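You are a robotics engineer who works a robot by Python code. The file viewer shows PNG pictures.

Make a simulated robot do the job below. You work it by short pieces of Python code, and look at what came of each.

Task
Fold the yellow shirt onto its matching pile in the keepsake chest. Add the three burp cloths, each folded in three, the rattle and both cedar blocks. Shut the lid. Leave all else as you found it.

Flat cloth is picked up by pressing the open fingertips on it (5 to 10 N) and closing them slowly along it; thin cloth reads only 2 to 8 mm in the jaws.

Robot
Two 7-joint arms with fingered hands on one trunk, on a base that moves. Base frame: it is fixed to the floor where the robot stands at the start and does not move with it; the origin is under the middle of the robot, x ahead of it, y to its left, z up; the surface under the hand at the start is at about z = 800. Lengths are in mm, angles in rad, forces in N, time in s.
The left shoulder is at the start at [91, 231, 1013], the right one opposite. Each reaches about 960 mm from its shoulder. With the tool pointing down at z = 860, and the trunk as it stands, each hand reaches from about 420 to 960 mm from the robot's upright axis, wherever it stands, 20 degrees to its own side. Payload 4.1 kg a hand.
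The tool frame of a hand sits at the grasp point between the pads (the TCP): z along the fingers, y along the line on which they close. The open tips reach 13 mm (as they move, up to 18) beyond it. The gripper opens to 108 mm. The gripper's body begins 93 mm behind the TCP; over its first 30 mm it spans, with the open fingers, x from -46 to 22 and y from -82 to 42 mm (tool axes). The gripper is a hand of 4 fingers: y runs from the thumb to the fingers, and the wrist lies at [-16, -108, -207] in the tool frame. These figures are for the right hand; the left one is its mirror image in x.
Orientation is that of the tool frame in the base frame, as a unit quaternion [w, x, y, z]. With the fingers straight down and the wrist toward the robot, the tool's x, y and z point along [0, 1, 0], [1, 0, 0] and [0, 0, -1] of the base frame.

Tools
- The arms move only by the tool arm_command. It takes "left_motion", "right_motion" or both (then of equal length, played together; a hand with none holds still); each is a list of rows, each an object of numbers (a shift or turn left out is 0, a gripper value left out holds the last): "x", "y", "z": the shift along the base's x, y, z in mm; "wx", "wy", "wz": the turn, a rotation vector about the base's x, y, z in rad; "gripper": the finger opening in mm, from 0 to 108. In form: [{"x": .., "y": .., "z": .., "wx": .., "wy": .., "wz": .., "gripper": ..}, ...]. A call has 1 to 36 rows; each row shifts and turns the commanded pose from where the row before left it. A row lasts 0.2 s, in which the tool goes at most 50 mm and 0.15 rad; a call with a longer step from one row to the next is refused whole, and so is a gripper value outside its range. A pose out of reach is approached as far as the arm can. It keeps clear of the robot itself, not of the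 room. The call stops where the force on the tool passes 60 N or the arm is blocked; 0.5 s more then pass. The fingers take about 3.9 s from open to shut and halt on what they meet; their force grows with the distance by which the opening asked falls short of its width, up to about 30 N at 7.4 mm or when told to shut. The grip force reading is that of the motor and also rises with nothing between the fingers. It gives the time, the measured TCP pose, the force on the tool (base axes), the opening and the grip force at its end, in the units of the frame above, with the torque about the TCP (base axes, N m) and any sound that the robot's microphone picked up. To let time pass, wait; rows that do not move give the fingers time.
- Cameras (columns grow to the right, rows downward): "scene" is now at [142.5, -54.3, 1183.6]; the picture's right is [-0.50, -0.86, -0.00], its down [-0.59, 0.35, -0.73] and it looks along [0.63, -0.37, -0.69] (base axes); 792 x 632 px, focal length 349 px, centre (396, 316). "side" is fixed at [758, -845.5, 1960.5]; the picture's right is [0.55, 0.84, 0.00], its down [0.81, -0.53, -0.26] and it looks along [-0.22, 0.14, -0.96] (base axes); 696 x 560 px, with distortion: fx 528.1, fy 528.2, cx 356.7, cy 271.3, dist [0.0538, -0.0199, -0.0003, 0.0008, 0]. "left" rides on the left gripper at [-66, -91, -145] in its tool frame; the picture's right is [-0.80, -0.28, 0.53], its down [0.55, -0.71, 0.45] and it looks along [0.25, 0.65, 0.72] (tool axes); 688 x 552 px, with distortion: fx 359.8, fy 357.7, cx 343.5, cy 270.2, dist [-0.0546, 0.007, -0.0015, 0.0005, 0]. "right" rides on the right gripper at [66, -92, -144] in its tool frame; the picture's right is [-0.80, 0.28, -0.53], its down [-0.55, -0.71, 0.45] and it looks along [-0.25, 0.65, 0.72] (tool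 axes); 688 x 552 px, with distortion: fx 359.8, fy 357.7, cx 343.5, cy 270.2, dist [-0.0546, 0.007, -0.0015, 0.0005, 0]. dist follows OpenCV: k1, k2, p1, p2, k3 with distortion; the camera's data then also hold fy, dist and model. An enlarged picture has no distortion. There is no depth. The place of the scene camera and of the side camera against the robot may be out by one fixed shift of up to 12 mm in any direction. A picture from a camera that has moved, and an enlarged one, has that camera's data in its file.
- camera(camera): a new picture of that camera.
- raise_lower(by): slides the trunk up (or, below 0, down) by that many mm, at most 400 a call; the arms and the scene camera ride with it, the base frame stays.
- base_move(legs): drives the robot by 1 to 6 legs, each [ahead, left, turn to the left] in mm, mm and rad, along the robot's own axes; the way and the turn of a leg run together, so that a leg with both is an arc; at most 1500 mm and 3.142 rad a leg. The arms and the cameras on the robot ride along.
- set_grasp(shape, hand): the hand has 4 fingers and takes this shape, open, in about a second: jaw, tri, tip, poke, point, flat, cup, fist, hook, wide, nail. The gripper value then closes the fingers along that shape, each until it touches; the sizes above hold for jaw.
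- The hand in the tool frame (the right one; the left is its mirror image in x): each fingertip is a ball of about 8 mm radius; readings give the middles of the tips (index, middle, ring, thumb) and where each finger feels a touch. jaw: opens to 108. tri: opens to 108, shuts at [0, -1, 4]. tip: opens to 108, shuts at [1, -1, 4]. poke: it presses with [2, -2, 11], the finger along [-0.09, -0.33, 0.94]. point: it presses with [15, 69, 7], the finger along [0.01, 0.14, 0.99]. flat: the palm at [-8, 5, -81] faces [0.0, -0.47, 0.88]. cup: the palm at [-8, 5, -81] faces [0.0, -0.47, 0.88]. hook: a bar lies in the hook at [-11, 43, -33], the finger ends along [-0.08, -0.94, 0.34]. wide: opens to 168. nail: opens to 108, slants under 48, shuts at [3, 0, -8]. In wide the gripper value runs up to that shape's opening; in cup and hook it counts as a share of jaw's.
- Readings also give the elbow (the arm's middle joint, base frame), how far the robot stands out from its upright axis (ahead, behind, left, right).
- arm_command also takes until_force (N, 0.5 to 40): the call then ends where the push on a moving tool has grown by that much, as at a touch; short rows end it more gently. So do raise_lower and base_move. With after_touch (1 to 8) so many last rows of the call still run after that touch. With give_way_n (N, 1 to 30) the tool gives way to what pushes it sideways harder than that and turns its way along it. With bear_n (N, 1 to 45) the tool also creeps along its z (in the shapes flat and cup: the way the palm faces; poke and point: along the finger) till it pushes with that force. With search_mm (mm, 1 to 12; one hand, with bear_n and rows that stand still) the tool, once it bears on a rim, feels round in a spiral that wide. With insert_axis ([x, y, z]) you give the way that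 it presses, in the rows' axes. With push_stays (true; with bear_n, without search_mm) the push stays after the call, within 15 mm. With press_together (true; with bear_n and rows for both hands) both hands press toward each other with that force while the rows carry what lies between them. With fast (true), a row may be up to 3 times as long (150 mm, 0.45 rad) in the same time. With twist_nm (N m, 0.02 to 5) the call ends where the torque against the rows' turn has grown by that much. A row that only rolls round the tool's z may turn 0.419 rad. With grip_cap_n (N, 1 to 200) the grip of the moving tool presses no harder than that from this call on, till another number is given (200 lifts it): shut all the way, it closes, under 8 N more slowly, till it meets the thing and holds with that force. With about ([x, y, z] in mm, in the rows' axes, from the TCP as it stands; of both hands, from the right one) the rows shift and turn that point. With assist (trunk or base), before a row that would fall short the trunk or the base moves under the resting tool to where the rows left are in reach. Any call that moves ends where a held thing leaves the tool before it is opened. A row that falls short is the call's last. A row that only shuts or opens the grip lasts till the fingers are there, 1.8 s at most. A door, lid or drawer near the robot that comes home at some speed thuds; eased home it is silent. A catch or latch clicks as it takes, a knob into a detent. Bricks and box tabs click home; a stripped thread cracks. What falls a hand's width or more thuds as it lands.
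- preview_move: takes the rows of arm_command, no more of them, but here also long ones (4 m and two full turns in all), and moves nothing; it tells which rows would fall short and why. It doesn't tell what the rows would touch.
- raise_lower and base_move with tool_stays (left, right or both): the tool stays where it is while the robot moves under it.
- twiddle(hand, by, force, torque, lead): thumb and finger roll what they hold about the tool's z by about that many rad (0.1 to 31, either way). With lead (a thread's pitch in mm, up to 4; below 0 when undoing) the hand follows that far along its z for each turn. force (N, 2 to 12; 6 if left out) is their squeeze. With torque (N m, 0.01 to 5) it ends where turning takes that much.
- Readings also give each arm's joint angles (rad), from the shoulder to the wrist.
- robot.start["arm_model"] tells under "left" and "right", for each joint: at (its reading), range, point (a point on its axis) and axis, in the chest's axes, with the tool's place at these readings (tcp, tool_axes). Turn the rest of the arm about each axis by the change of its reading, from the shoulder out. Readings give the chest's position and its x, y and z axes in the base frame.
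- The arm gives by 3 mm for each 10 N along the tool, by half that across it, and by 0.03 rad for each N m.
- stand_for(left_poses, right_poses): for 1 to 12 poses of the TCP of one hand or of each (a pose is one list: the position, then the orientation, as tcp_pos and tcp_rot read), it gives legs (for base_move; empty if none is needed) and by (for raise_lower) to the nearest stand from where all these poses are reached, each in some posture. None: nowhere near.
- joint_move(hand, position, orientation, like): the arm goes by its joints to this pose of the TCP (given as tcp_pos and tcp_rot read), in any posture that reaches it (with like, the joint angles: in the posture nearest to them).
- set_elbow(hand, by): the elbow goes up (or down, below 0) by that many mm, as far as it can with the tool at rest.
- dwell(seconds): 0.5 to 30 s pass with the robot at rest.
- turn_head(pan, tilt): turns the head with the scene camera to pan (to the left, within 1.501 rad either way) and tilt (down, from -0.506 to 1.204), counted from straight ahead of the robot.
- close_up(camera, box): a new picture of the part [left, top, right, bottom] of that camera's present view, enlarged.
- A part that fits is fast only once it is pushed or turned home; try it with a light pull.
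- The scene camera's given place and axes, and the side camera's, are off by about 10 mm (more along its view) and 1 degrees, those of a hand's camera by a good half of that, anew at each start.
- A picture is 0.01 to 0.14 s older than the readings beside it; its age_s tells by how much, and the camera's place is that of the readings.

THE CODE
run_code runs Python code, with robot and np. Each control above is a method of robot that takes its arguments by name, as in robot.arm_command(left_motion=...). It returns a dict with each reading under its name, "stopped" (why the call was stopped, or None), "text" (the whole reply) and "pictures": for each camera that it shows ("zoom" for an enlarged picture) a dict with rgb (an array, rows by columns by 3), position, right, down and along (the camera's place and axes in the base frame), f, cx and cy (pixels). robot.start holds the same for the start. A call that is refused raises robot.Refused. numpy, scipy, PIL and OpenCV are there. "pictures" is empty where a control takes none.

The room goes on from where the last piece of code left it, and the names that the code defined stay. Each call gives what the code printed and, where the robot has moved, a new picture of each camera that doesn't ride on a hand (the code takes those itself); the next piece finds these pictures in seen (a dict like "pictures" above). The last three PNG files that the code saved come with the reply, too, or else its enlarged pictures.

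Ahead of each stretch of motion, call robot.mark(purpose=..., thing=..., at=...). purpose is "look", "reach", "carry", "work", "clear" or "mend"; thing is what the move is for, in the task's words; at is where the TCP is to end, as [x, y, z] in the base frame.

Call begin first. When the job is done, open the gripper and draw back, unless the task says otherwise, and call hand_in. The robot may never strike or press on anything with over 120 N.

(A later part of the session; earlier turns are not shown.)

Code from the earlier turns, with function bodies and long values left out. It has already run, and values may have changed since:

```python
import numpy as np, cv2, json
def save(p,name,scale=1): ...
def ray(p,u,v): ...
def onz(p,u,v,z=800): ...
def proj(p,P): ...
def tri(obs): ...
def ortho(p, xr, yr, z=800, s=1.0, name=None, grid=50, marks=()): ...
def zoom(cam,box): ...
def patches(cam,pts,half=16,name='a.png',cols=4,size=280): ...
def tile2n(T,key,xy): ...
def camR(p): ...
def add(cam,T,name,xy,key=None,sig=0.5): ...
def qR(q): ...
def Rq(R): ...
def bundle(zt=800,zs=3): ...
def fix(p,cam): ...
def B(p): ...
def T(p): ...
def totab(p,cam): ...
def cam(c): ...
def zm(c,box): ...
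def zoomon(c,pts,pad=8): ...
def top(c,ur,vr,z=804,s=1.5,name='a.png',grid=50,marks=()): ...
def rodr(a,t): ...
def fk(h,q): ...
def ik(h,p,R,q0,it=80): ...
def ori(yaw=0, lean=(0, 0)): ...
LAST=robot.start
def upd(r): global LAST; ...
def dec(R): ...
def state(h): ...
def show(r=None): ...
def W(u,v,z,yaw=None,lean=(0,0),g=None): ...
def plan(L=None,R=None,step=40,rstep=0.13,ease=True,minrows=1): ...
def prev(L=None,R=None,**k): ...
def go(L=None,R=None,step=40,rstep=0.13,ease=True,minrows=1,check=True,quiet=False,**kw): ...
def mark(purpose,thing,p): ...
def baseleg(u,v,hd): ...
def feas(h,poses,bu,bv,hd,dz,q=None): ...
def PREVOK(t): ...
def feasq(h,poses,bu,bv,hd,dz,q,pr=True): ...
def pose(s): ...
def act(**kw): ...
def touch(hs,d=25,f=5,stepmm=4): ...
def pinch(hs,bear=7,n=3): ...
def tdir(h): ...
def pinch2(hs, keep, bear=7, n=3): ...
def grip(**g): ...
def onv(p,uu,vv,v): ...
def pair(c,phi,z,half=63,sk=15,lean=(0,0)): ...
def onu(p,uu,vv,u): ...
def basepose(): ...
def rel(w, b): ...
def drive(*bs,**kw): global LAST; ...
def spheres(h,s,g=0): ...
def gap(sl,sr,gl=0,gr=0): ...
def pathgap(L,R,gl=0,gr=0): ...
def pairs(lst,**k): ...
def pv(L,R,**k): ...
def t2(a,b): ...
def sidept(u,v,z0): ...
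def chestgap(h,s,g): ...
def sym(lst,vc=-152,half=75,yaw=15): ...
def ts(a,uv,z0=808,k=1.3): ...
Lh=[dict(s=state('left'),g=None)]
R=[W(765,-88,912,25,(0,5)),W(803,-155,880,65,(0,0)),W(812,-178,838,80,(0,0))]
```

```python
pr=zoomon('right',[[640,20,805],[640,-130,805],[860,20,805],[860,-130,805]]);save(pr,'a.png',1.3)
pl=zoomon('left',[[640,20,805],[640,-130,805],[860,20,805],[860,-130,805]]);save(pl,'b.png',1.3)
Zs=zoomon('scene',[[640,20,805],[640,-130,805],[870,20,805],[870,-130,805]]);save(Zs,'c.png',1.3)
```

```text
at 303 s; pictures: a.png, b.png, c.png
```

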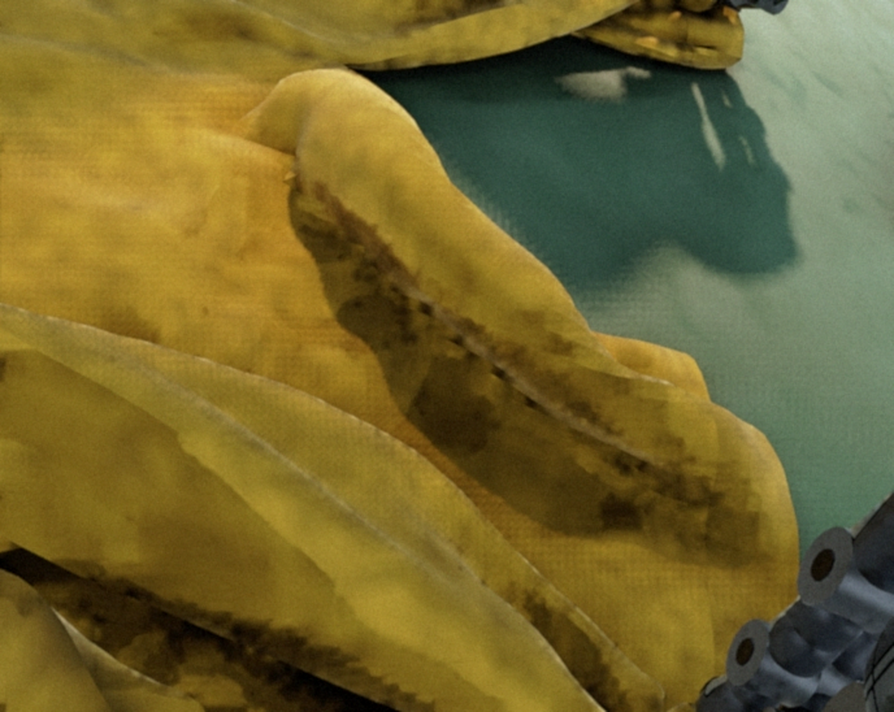

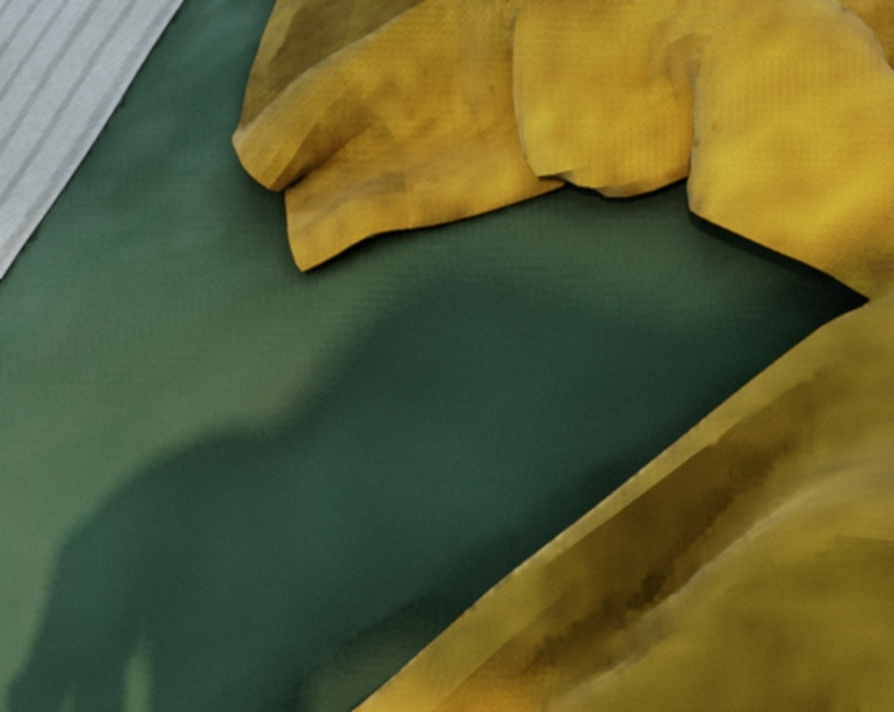

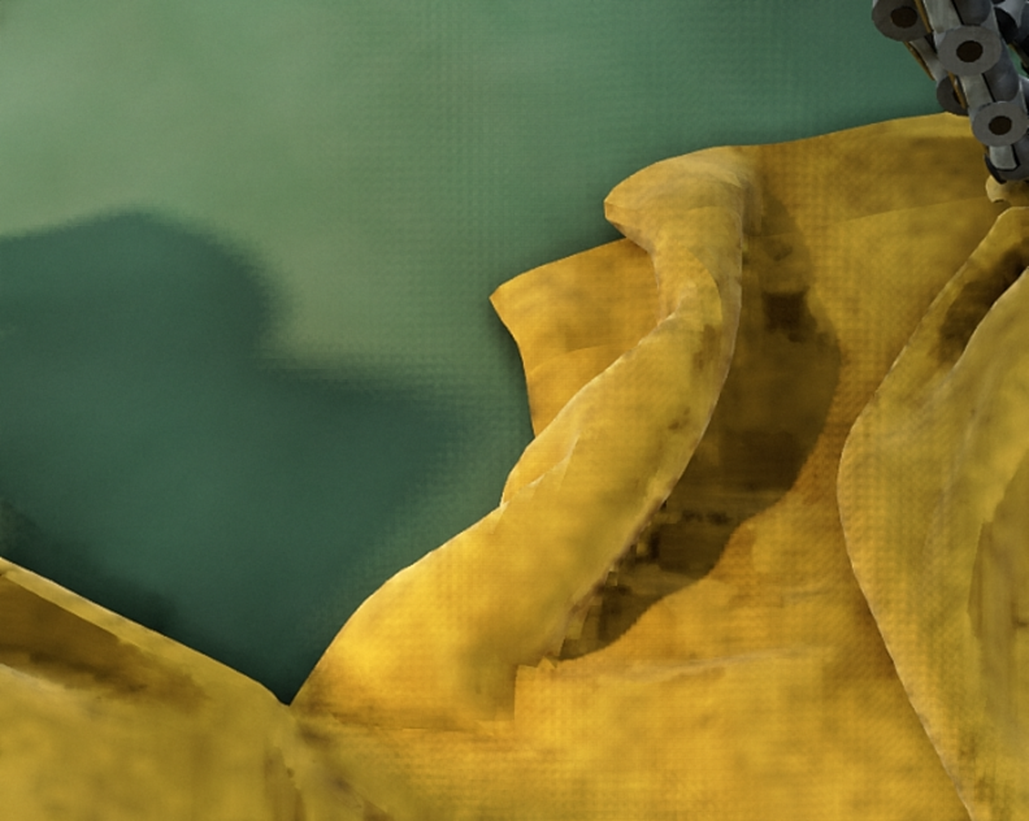

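```python
mark('clear','yellow shirt right sleeve',[820,-165,885])
grip(right=26)
R=[W(822,-168,880,80,(0,0),g=26),W(800,-80,885,74,(0,-3),g=44),W(782,-24,858,70,(-2,-5)),W(782,-23,828,70,(-2,-5))]
Lh=[dict(s=state('left'),g=None)]*4
print(pathgap(Lh,R,0,44))
mark('reach','yellow shirt left hem corner',[782,-23,828])
go(R=R,step=30)
print(LAST['right_fingertips'])
pl=zoomon('left',[[700,20,805],[700,-130,805],[860,20,805],[860,-130,805]]);save(pl,'a.png',1.3)
Zs=top('scene',(440,900),(-320,120),802,2.5,'b.png')
pr=zoomon('right',[[700,20,805],[700,-130,805],[860,20,805],[860,-130,805]]);save(pr,'c.png',1.3)
```

```text
[(266, 3, 2), (180, 3, 2), (124, 3, 2), (123, 2, 2)]
t 307.4 stopped: None
  left [738.4 186.5 837.3 -37.7   0.2  -0. ] F [ 0.4 -0.1  1.3] w 0.0 gf 29.2 elbow [ 420.  345. 1280.]
  right [782.2 -23.  828.3  70.2  -1.8  -5.2] F [-2.4  1.2  1. ] w 43.8 gf 0.0 elbow [ 523. -361. 1177.]
  base [  54.8 -157.6] 0.0 chest z 1226.1
[[8.2, 29.5, 4.0], [-10.8, 29.8, 4.3], [-28.1, 30.4, -0.1], [-2.3, -30.0, 3.3]]
at 309 s; pictures: scene, side, a.png, b.png, c.png
```

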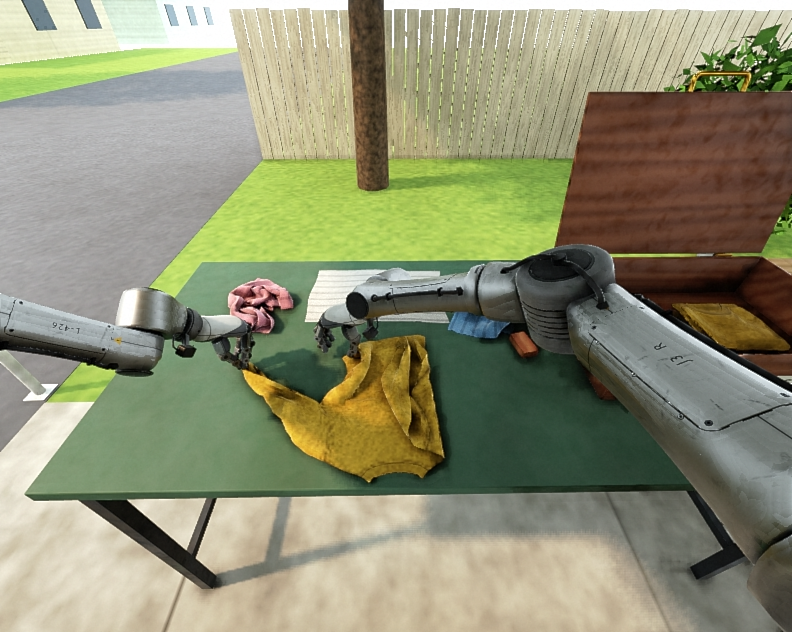

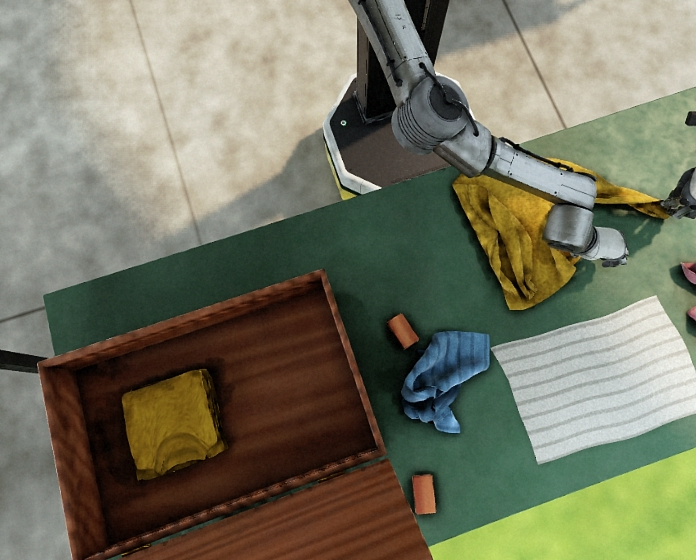

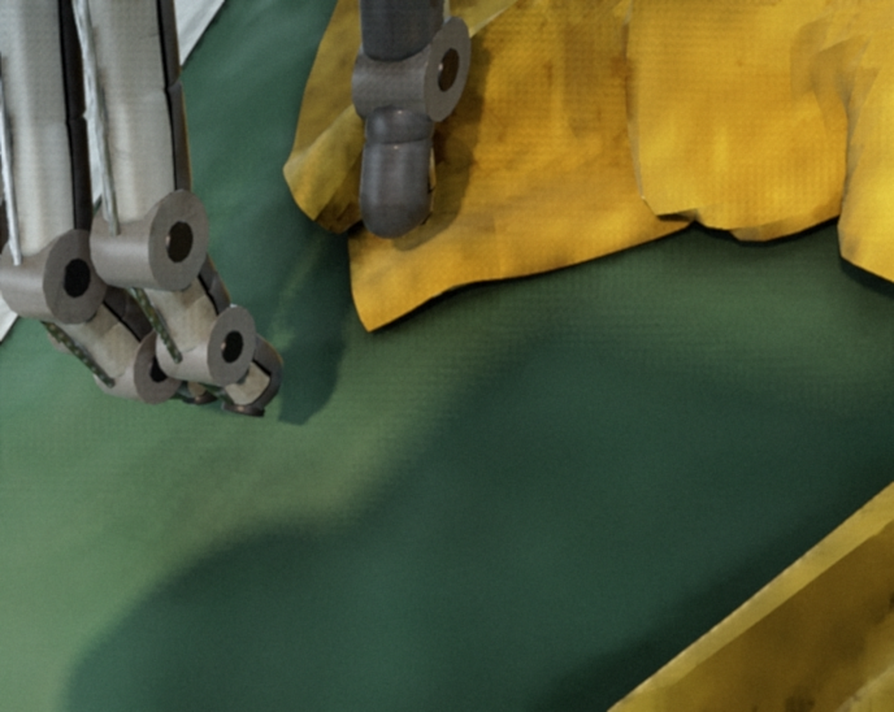

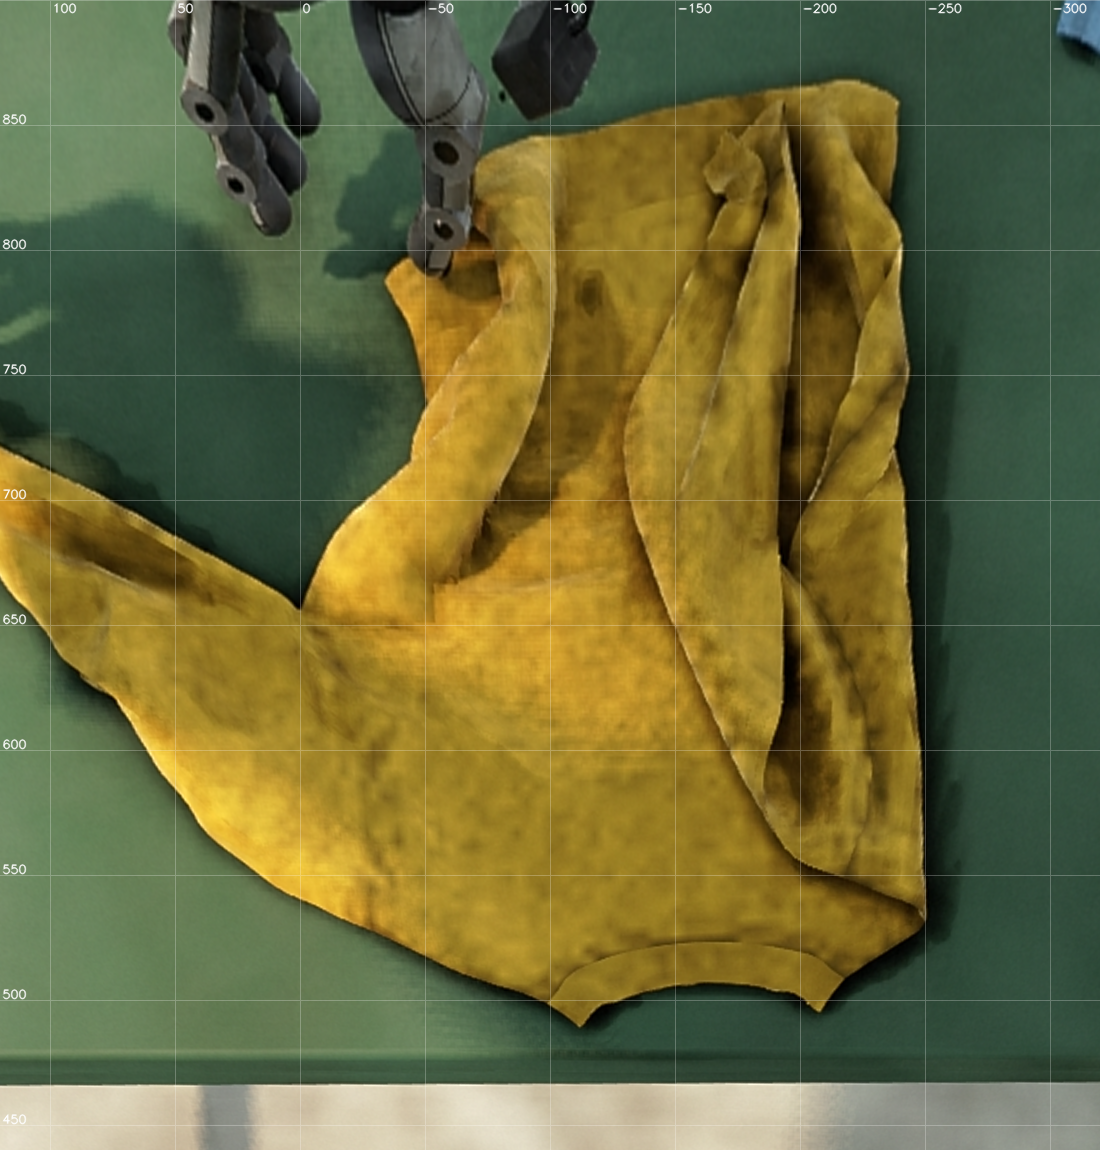

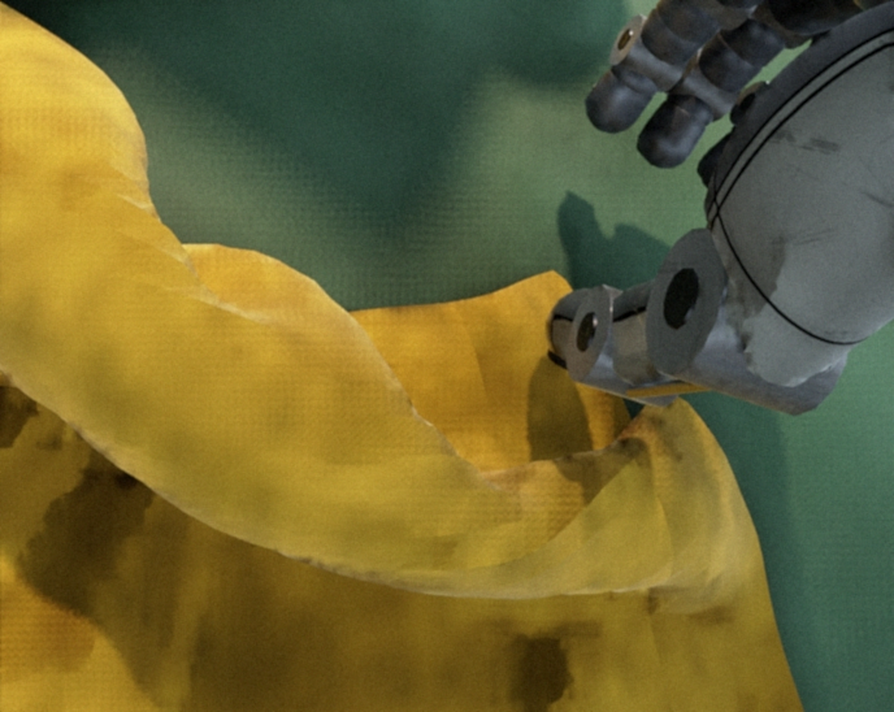

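```python
mark('work','yellow shirt left hem corner',[832,6,816])
go(R=[W(777,-31,823,70,(-2,-5))],step=10,quiet=True)
touch(['right'],d=16,stepmm=3)
d=B([55/8,38/8,0])
r=act(right_motion=[{'z':0.0}]+[{'x':float(d[0]),'y':float(d[1])} for i in range(8)],bear_n=5);show(r)
Zs=top('scene',(440,900),(-320,120),802,2.5,'b.png')
pl=zoomon('left',[[650,40,805],[650,-130,805],[880,40,805],[880,-130,805]]);save(pl,'a.png',1.3)
pr=zoomon('right',[[700,40,805],[700,-100,805],[880,40,805],[880,-100,805]]);save(pr,'c.png',1.3)
```

```text
t 312.0 stopped: stopped in row 4 (right hand): the force on the tool changed by as much as was asked; the commanded pose now lies on the row's line, as far along as the tool got
  left [738.2 186.5 837.3 -37.7   0.2  -0. ] F [0.4 0.1 0.9] w 0.0 gf 30.2 elbow [ 420.  345. 1280.]
  right [777.7 -31.2 817.2  69.8  -2.3  -4.9] F [-1.4 -1.   3.4] w 44.2 gf 0.0 elbow [ 523. -368. 1176.]
  base [  54.7 -157.6] 0.0 chest z 1226.1
t 314.0 stopped: None
  left [737.9 186.3 838.  -37.7   0.2  -0. ] F [0.6 0.4 0.4] w 0.0 gf 30.0 elbow [ 420.  344. 1281.]
  right [819.   -2.8 817.2  69.8  -2.2  -4.8] F [-2.8 -0.9  8. ] w 43.0 gf 0.0 elbow [ 489. -257. 1134.]
  base [  54.7 -157.6] -0.0 chest z 1226.2
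  ! right hand out of reach, approached as far as the arm can: row 7 (row 7: the arm is stretched; short by 3.0 mm and 0.0 rad)
at 316 s; pictures: scene, side, b.png, a.png, c.png
```

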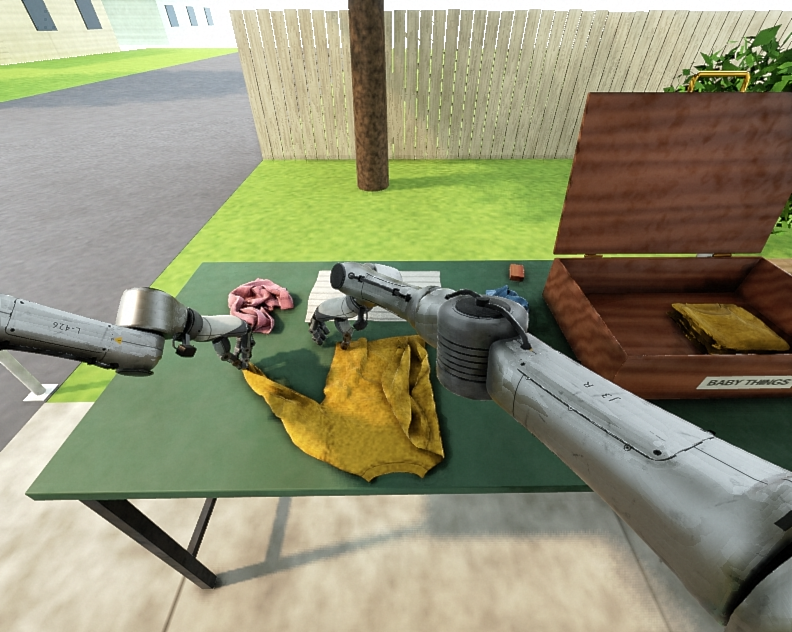

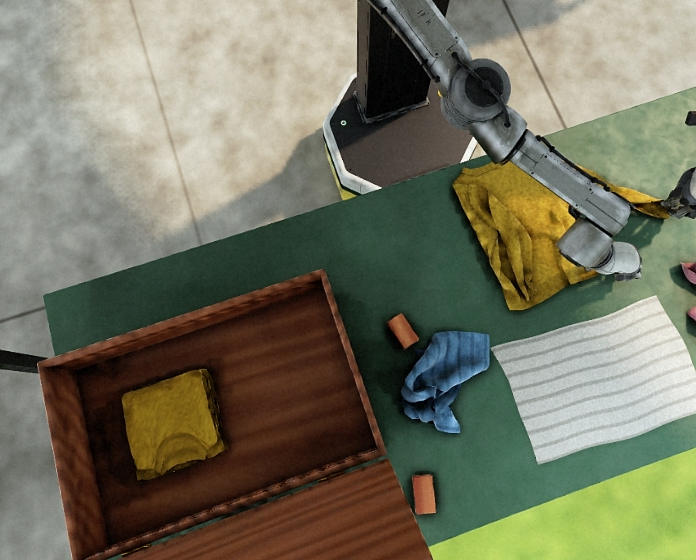

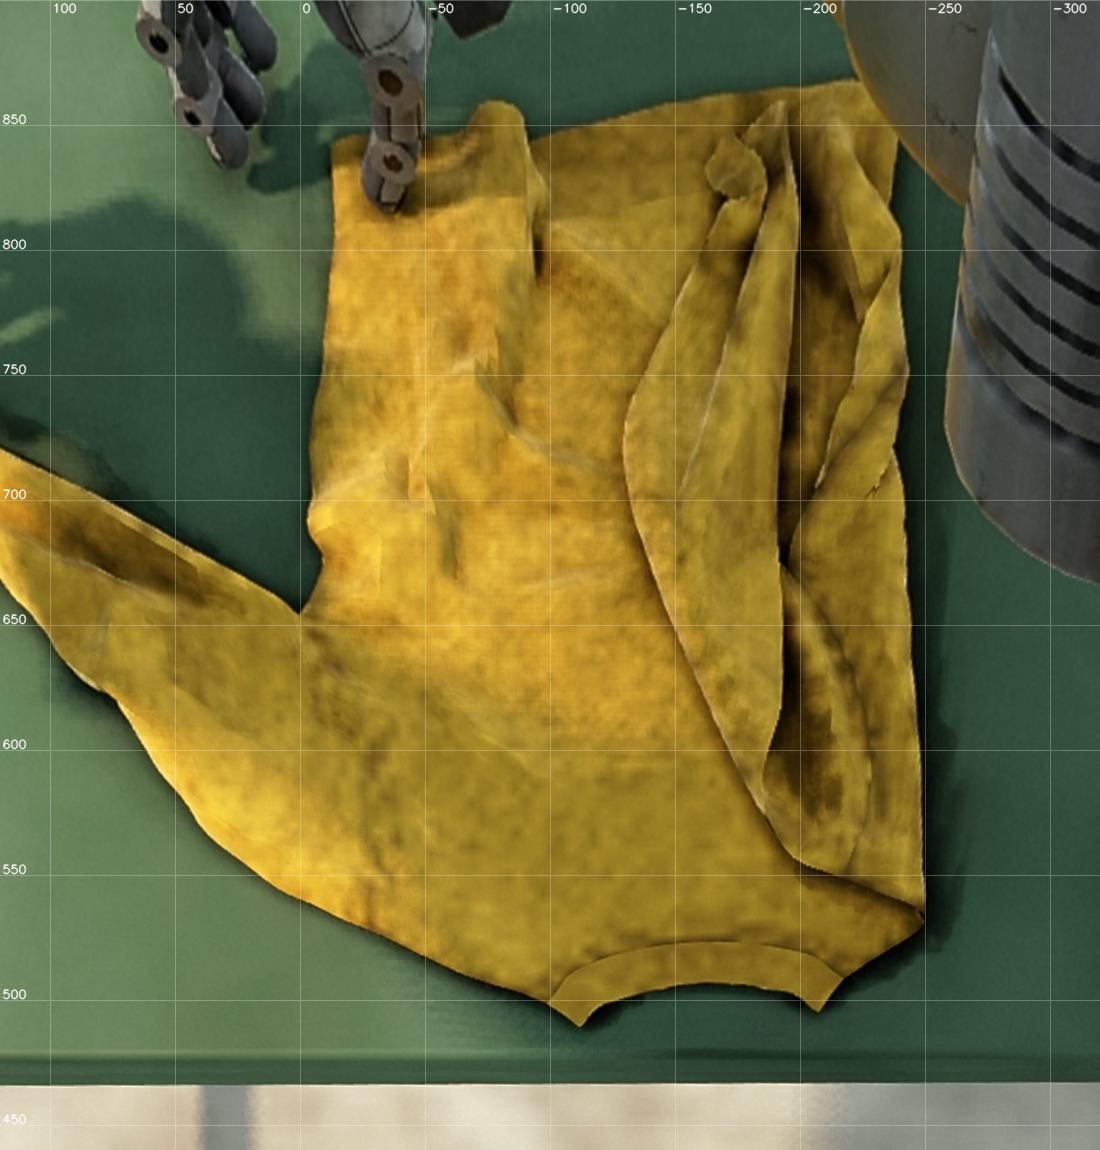

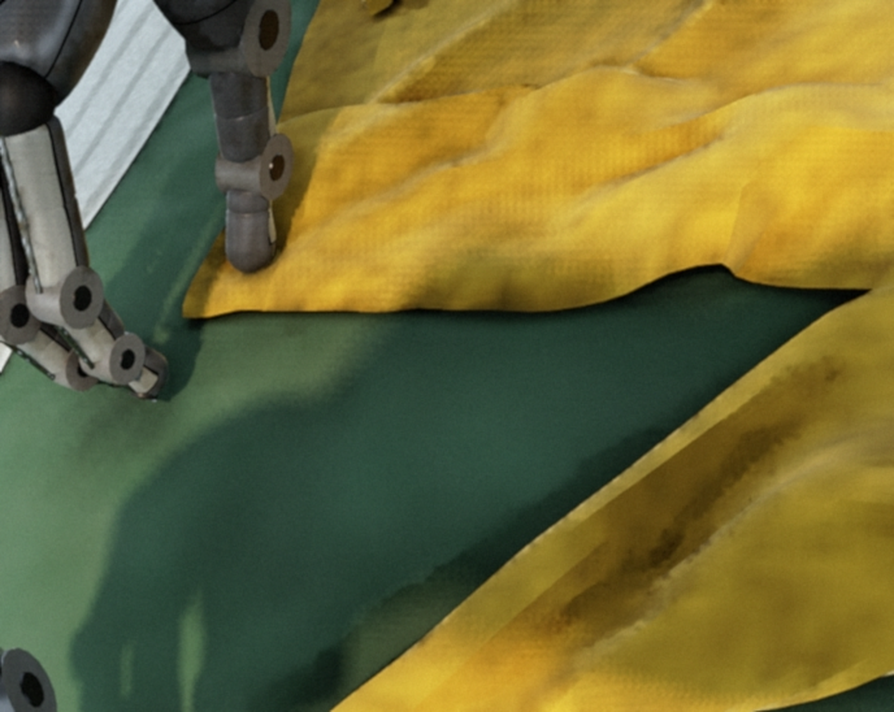

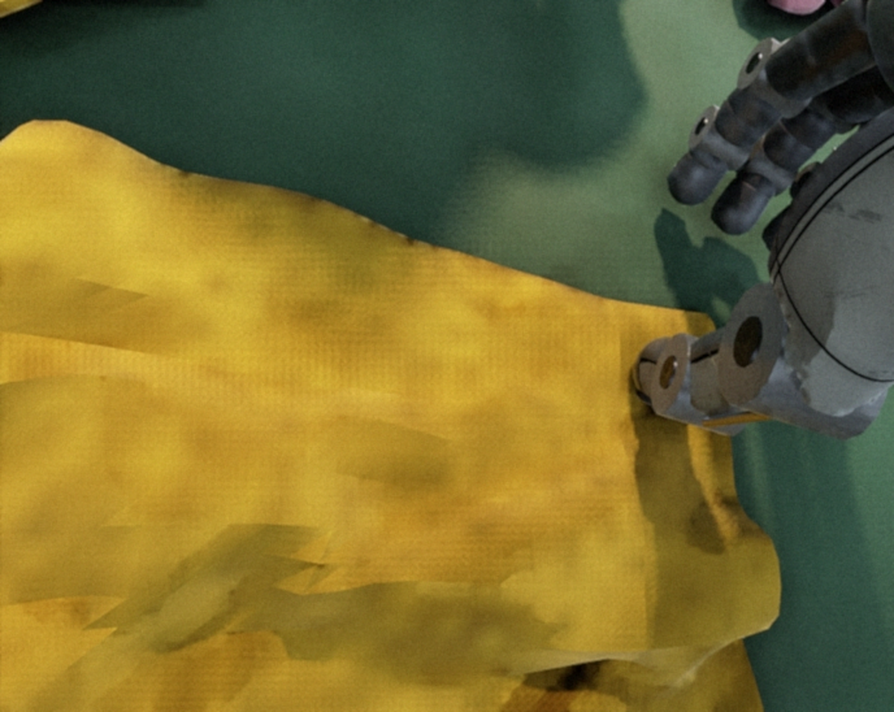

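```python
mark('reach','yellow shirt left hem corner',[808,-28,814])
R=[W(815,-9,832,73,(-2,-3)),W(808,-26,830,80,(-2,2)),W(808,-28,822,80,(-2,2))]
print(pv(None,R+[W(808,-28,810,80,(-2,2))],step=15))
go(R=R,step=15,quiet=True)
touch(['right'],d=15,stepmm=3)
pinch2(['right'],{'right':-0.7},bear=7)
pl=zoomon('left',[[700,40,805],[700,-130,805],[880,40,805],[880,-130,805]]);save(pl,'a.png',1.3)
Zs=top('scene',(440,900),(-320,120),802,2.5,'b.png')
```

```text
(5, 'right hand would fall short: row 4, 5 (row 4: the arm is stretched; short by 4.0 mm and 0.0 rad; the last pose is in reach with the trunk moved by -50.0 mm; with assist the robot looks for a place from which the rows are in reach)')
t 319.0 stopped: None
  left [738.6 186.4 837.6 -37.7   0.2  -0. ] F [-0.4 -0.1  0.5] w 0.0 gf 30.3 elbow [ 420.  345. 1281.]
  right [806.8 -28.4 815.4  80.1  -1.9   1.9] F [-0.5  0.1 -0.2] w 43.7 gf 0.1 elbow [ 484. -243. 1136.]
  base [  54.7 -157.6] 0.0 chest z 1224.8
  ! right hand out of reach, approached as far as the arm can: row 2 (row 2: the arm is stretched; short by 3.0 mm and 0.0 rad)
t 321.9 stopped: None
  left [738.2 186.4 837.7 -37.7   0.2  -0. ] F [-0.3 -0.3  0.5] w 0.0 gf 29.4 elbow [ 420.  344. 1281.]
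  right [802.5 -43.3 814.4  80.1  -2.1   1.9] F [-1.8  0.7  6.7] w 0.0 gf 29.8 elbow [ 476. -213. 1155.]
  base [  54.7 -157.6] -0.0 chest z 1224.9
  ! right_touch: [-, [-12.2, 2.2, 14.7], -, -]
right [[10.3, 2.9, 5.0], [-7.8, 2.6, 5.8], [-28.1, 0.6, 0.6], [0.8, -9.5, 4.5]] [None, [-12.2, 2.2, 14.7], None, None]
at 323 s; pictures: scene, side, a.png, b.png
```

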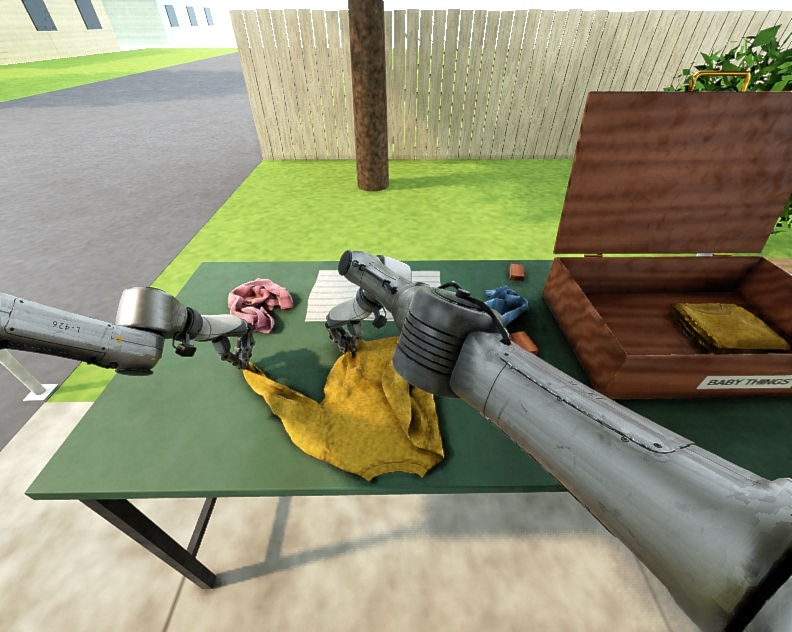

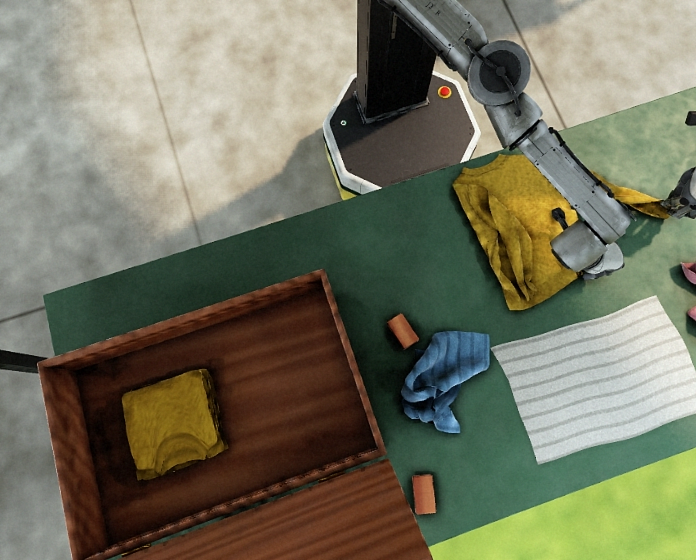

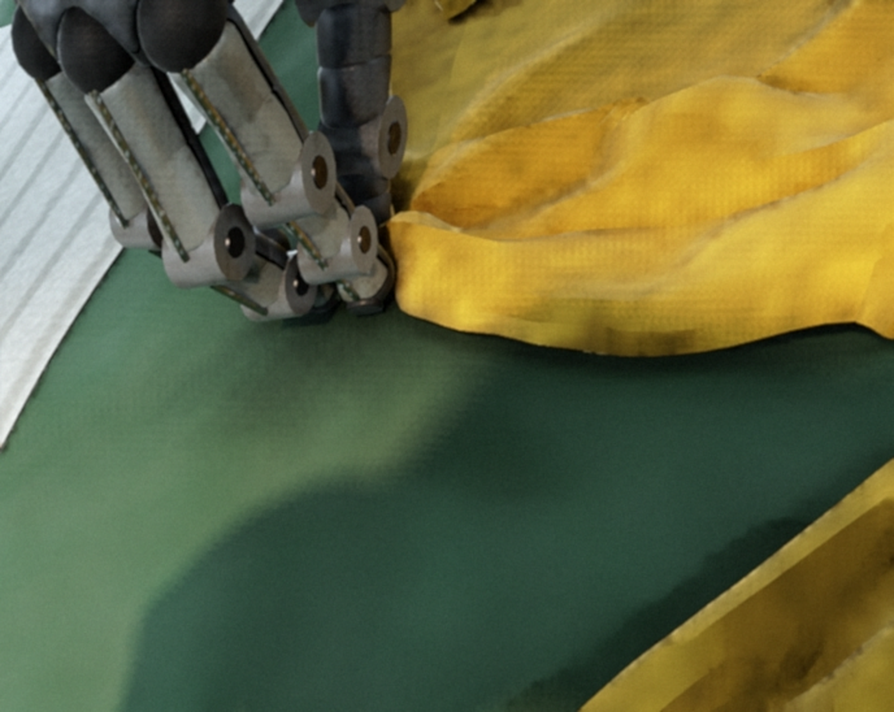

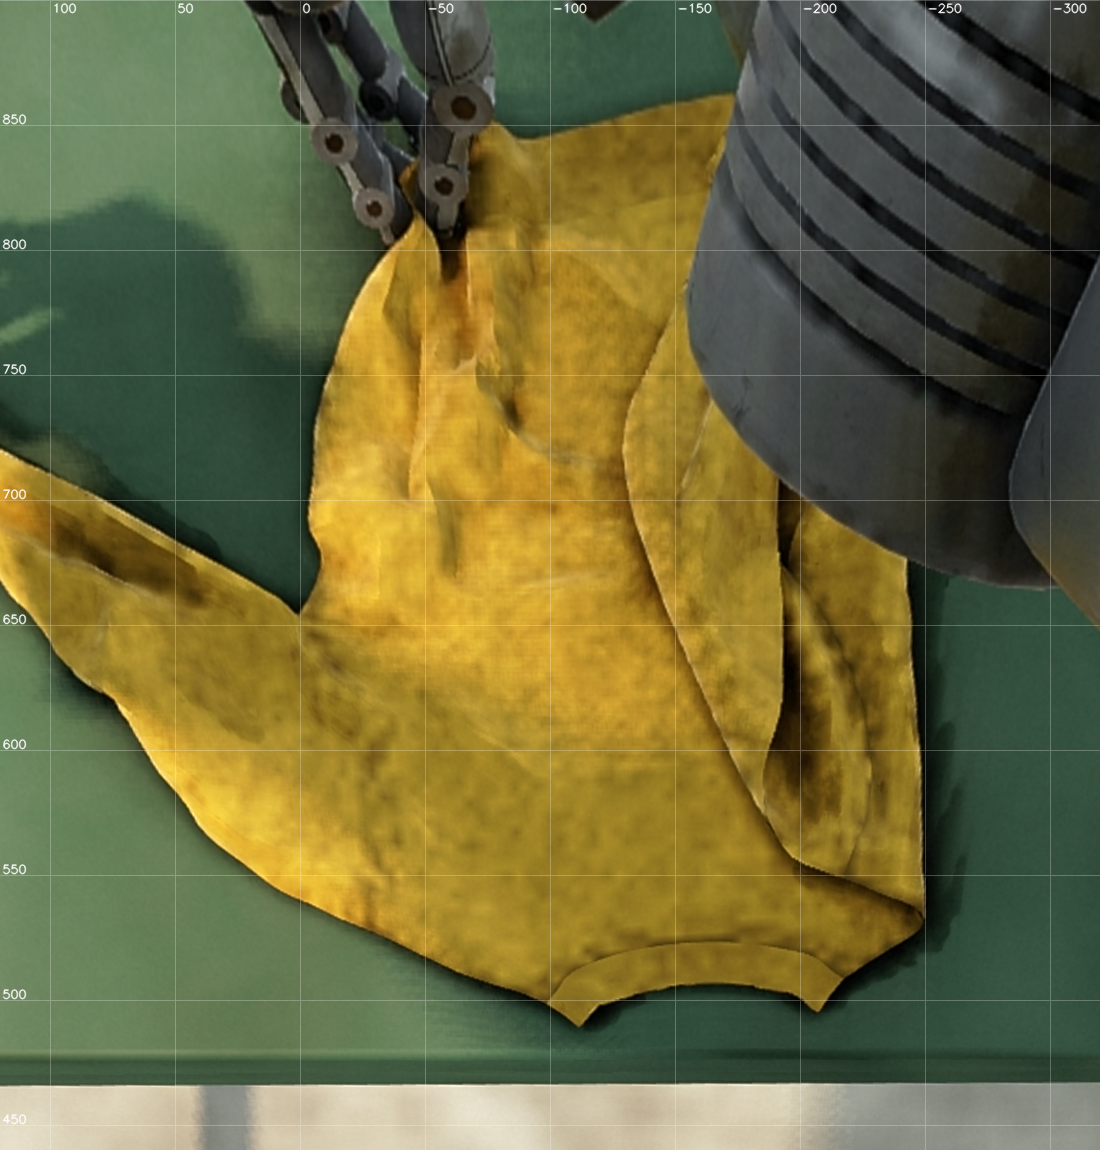

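```python
L=[W(735,134,930,-28,(0,0)),W(730,45,1020,-14,(0,0)),W(725,-70,1052,0,(0,0))]
R=[W(804,-58,850,82,(0,-8)),W(808,-98,856,86,(0,-25)),W(812,-128,833,88,(0,-40))]
print(pathgap(L,R),pv(L,R,step=35))
L2=[W(720,-200,1018,8,(0,-6)),W(712,-275,935,14,(0,-10)),W(705,-290,892,16,(0,-12))]
park=W(540,-600,1010,20)
print([gap(w['s'],park['s'],0,44) for w in L2],chestgap('right',park['s'],44))
bp=basepose()
feasq('left',L+L2,bp[0],bp[1],0,239,np.array(LAST['left_joints']) if 'left_joints' in LAST else None) if 'left_joints' in LAST else print([k for k in LAST])
```

```text
[(135, 2, 3), (135, 2, 3), (140, 0, 3)] (12, 'right hand would fall short: row 10, 11, 12 (row 10: the arm is stretched; short by 9.0 mm and 0.052 rad; the last pose is in reach with the trunk moved by -100.0 mm; with assist the robot looks for a place from which the rows are in reach)')
[(266, 20, 3), (167, 20, 2), (150, 20, 1)] (99, 8)
['stopped', 'text', 't', 'left_tcp_pos', 'left_tcp_rot', 'left_contact_force', 'left_mean force', 'left_torque', 'left_grip_width', 'left_grasp_force', 'left_shape', 'left_fingertips', 'left_joint angles', 'left_elbow', 'right_tcp_pos', 'right_tcp_rot', 'right_contact_force', 'right_mean force', 'right_torque', 'right_grip_width', 'right_grasp_force', 'right_shape', 'right_fingertips', 'right_touch', 'right_joint angles', 'right_elbow', "right joints allow a turn about the tool's z of", 'trunk travel left (down, up)', 'robot x, y, heading', 'stands out', 'chest position', 'chest axes', 'head pan, tilt', 'pictures']
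at 326 s; pictures: scene, side
```

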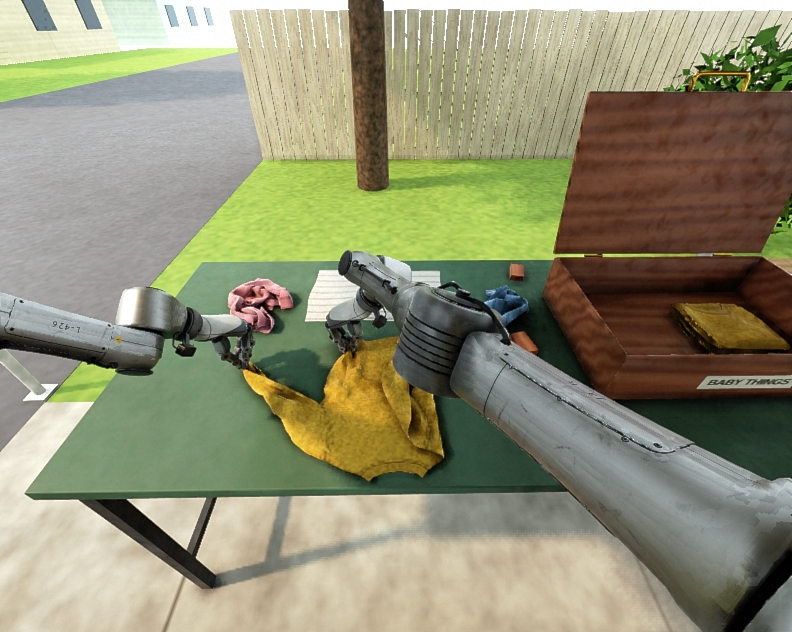

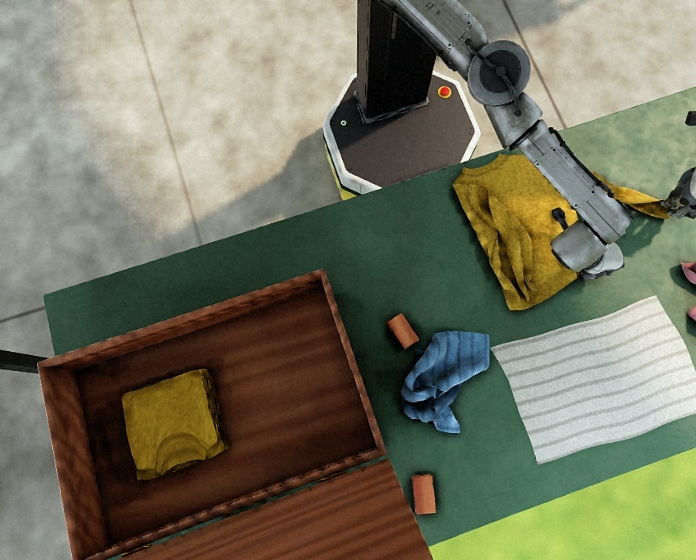

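```python
R=[W(804,-58,850,80,(-4,-8)),W(808,-98,856,80,(-8,-25)),W(812,-128,833,80,(-12,-38))]
print(pathgap(L,R),pv(L,R,step=35))
feasq('left',L+L2+[W(765,-234,912,-25,(0,-5)),W(803,-167,880,-65),W(812,-144,838,-80)],bp[0],bp[1],0,239,np.array(LAST['left_joint angles']))
```

```text
[(134, 2, 3), (134, 2, 3), (134, 0, 3)] (12, 'every row is in reach')
    [735. 134. 930. -28.   0.   0.] 0.65 [ 1.1   1.23 -1.36  1.86  1.08 -0.69  0.61] elbow [ 371.  387. 1219.]
    [ 730.   45. 1020.  -14.    0.    0.] 0.5 [ 1.21  1.11 -1.24  2.01  0.95 -1.1   1.06] elbow [ 412.  352. 1230.]
    [ 725.  -70. 1052.    0.    0.    0.] 0.52 [ 1.49  0.88 -1.44  1.99  0.94 -1.32  1.55] elbow [ 480.  260. 1280.]
    [ 720. -200. 1018.    8.    0.   -6.] 0.57 [ 1.69  0.48 -1.64  1.75  1.03 -1.44  1.83] elbow [ 523.  102. 1302.]
    [ 712. -275.  935.   14.    0.  -10.] 0.5 [ 1.62  0.17 -1.71  1.45  1.02 -1.51  1.92] elbow [ 518.   -5. 1239.]
    [ 705. -290.  892.   16.    0.  -12.] 0.46 [ 1.54  0.06 -1.72  1.32  0.96 -1.54  1.92] elbow [ 508.  -33. 1197.]
    [ 765. -234.  912.  -25.    0.   -5.] 0.79 [ 1.32  0.39 -1.41  1.47  0.79 -1.1   1.07] elbow [ 516.  110. 1156.]
    [ 803. -167.  880.  -65.    0.    0.] 0.86 [ 1.19  0.45 -1.14  1.21  1.41 -0.89 -0.25] elbow [ 502.  147. 1124.]
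    [ 812. -144.  838.  -80.    0.    0.] 0.71 [ 1.14  0.31 -0.9   0.88  1.52 -1.09 -0.85] elbow [ 497.  102. 1096.]
at 328 s; pictures: scene, side
```

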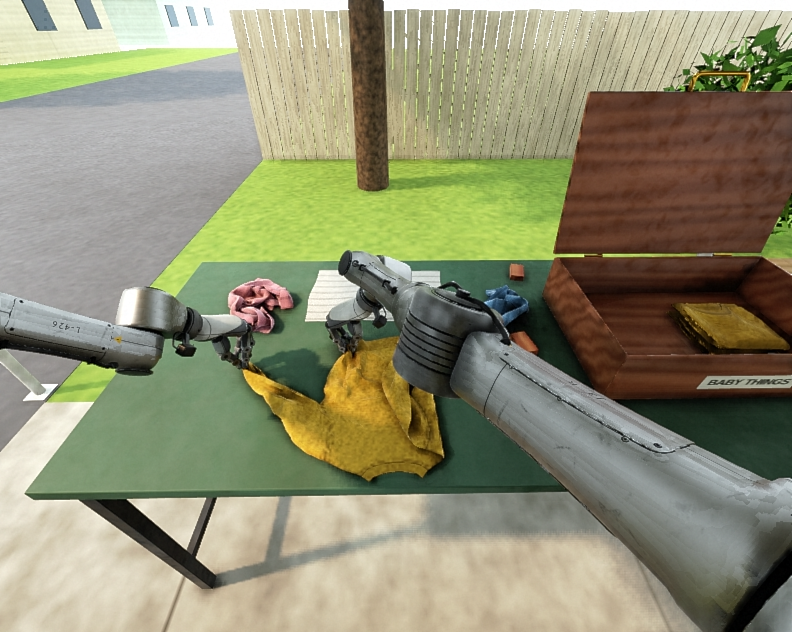

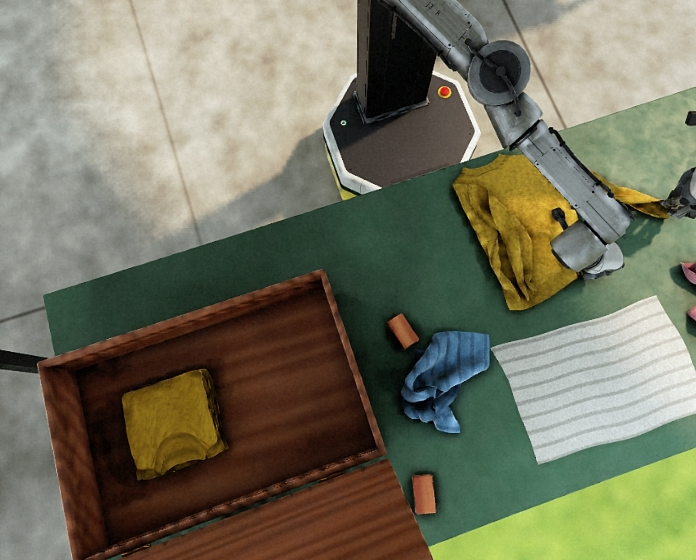

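```python
mark('work','yellow shirt left side fold',[812,-128,833])
go(L=L,R=R,step=32)
print(LAST['left_fingertips'],LAST['right_fingertips'])
Zs=top('scene',(440,900),(-320,120),802,2.5,'b.png')
save(cam('left'),'a.png',1.3);save(cam('right'),'c.png',1.3)
```

```text
t 333.4 stopped: None
  left [ 725.4  -70.9 1051.9   -0.3   -0.1   -0.1] F [ 0.  -0.8  0.2] w 0.0 gf 29.6 elbow [ 466.  221. 1407.]
  right [ 810.4 -129.4  830.2   79.8  -12.   -37.8] F [-0.3  1.7 -0.3] w 0.0 gf 29.8 elbow [ 461. -449. 1029.]
  base [  54.7 -157.6] 0.0 chest z 1226.1
[[-9.1, -0.6, 4.3], [8.0, 4.2, 5.9], [26.4, 1.4, 0.0], [0.2, -5.4, 3.3]] [[8.9, 5.3, 5.5], [-9.1, 3.7, 6.3], [-28.1, 0.6, 0.6], [0.8, -7.8, 3.2]]
at 336 s; pictures: scene, side, b.png, a.png, c.png
```

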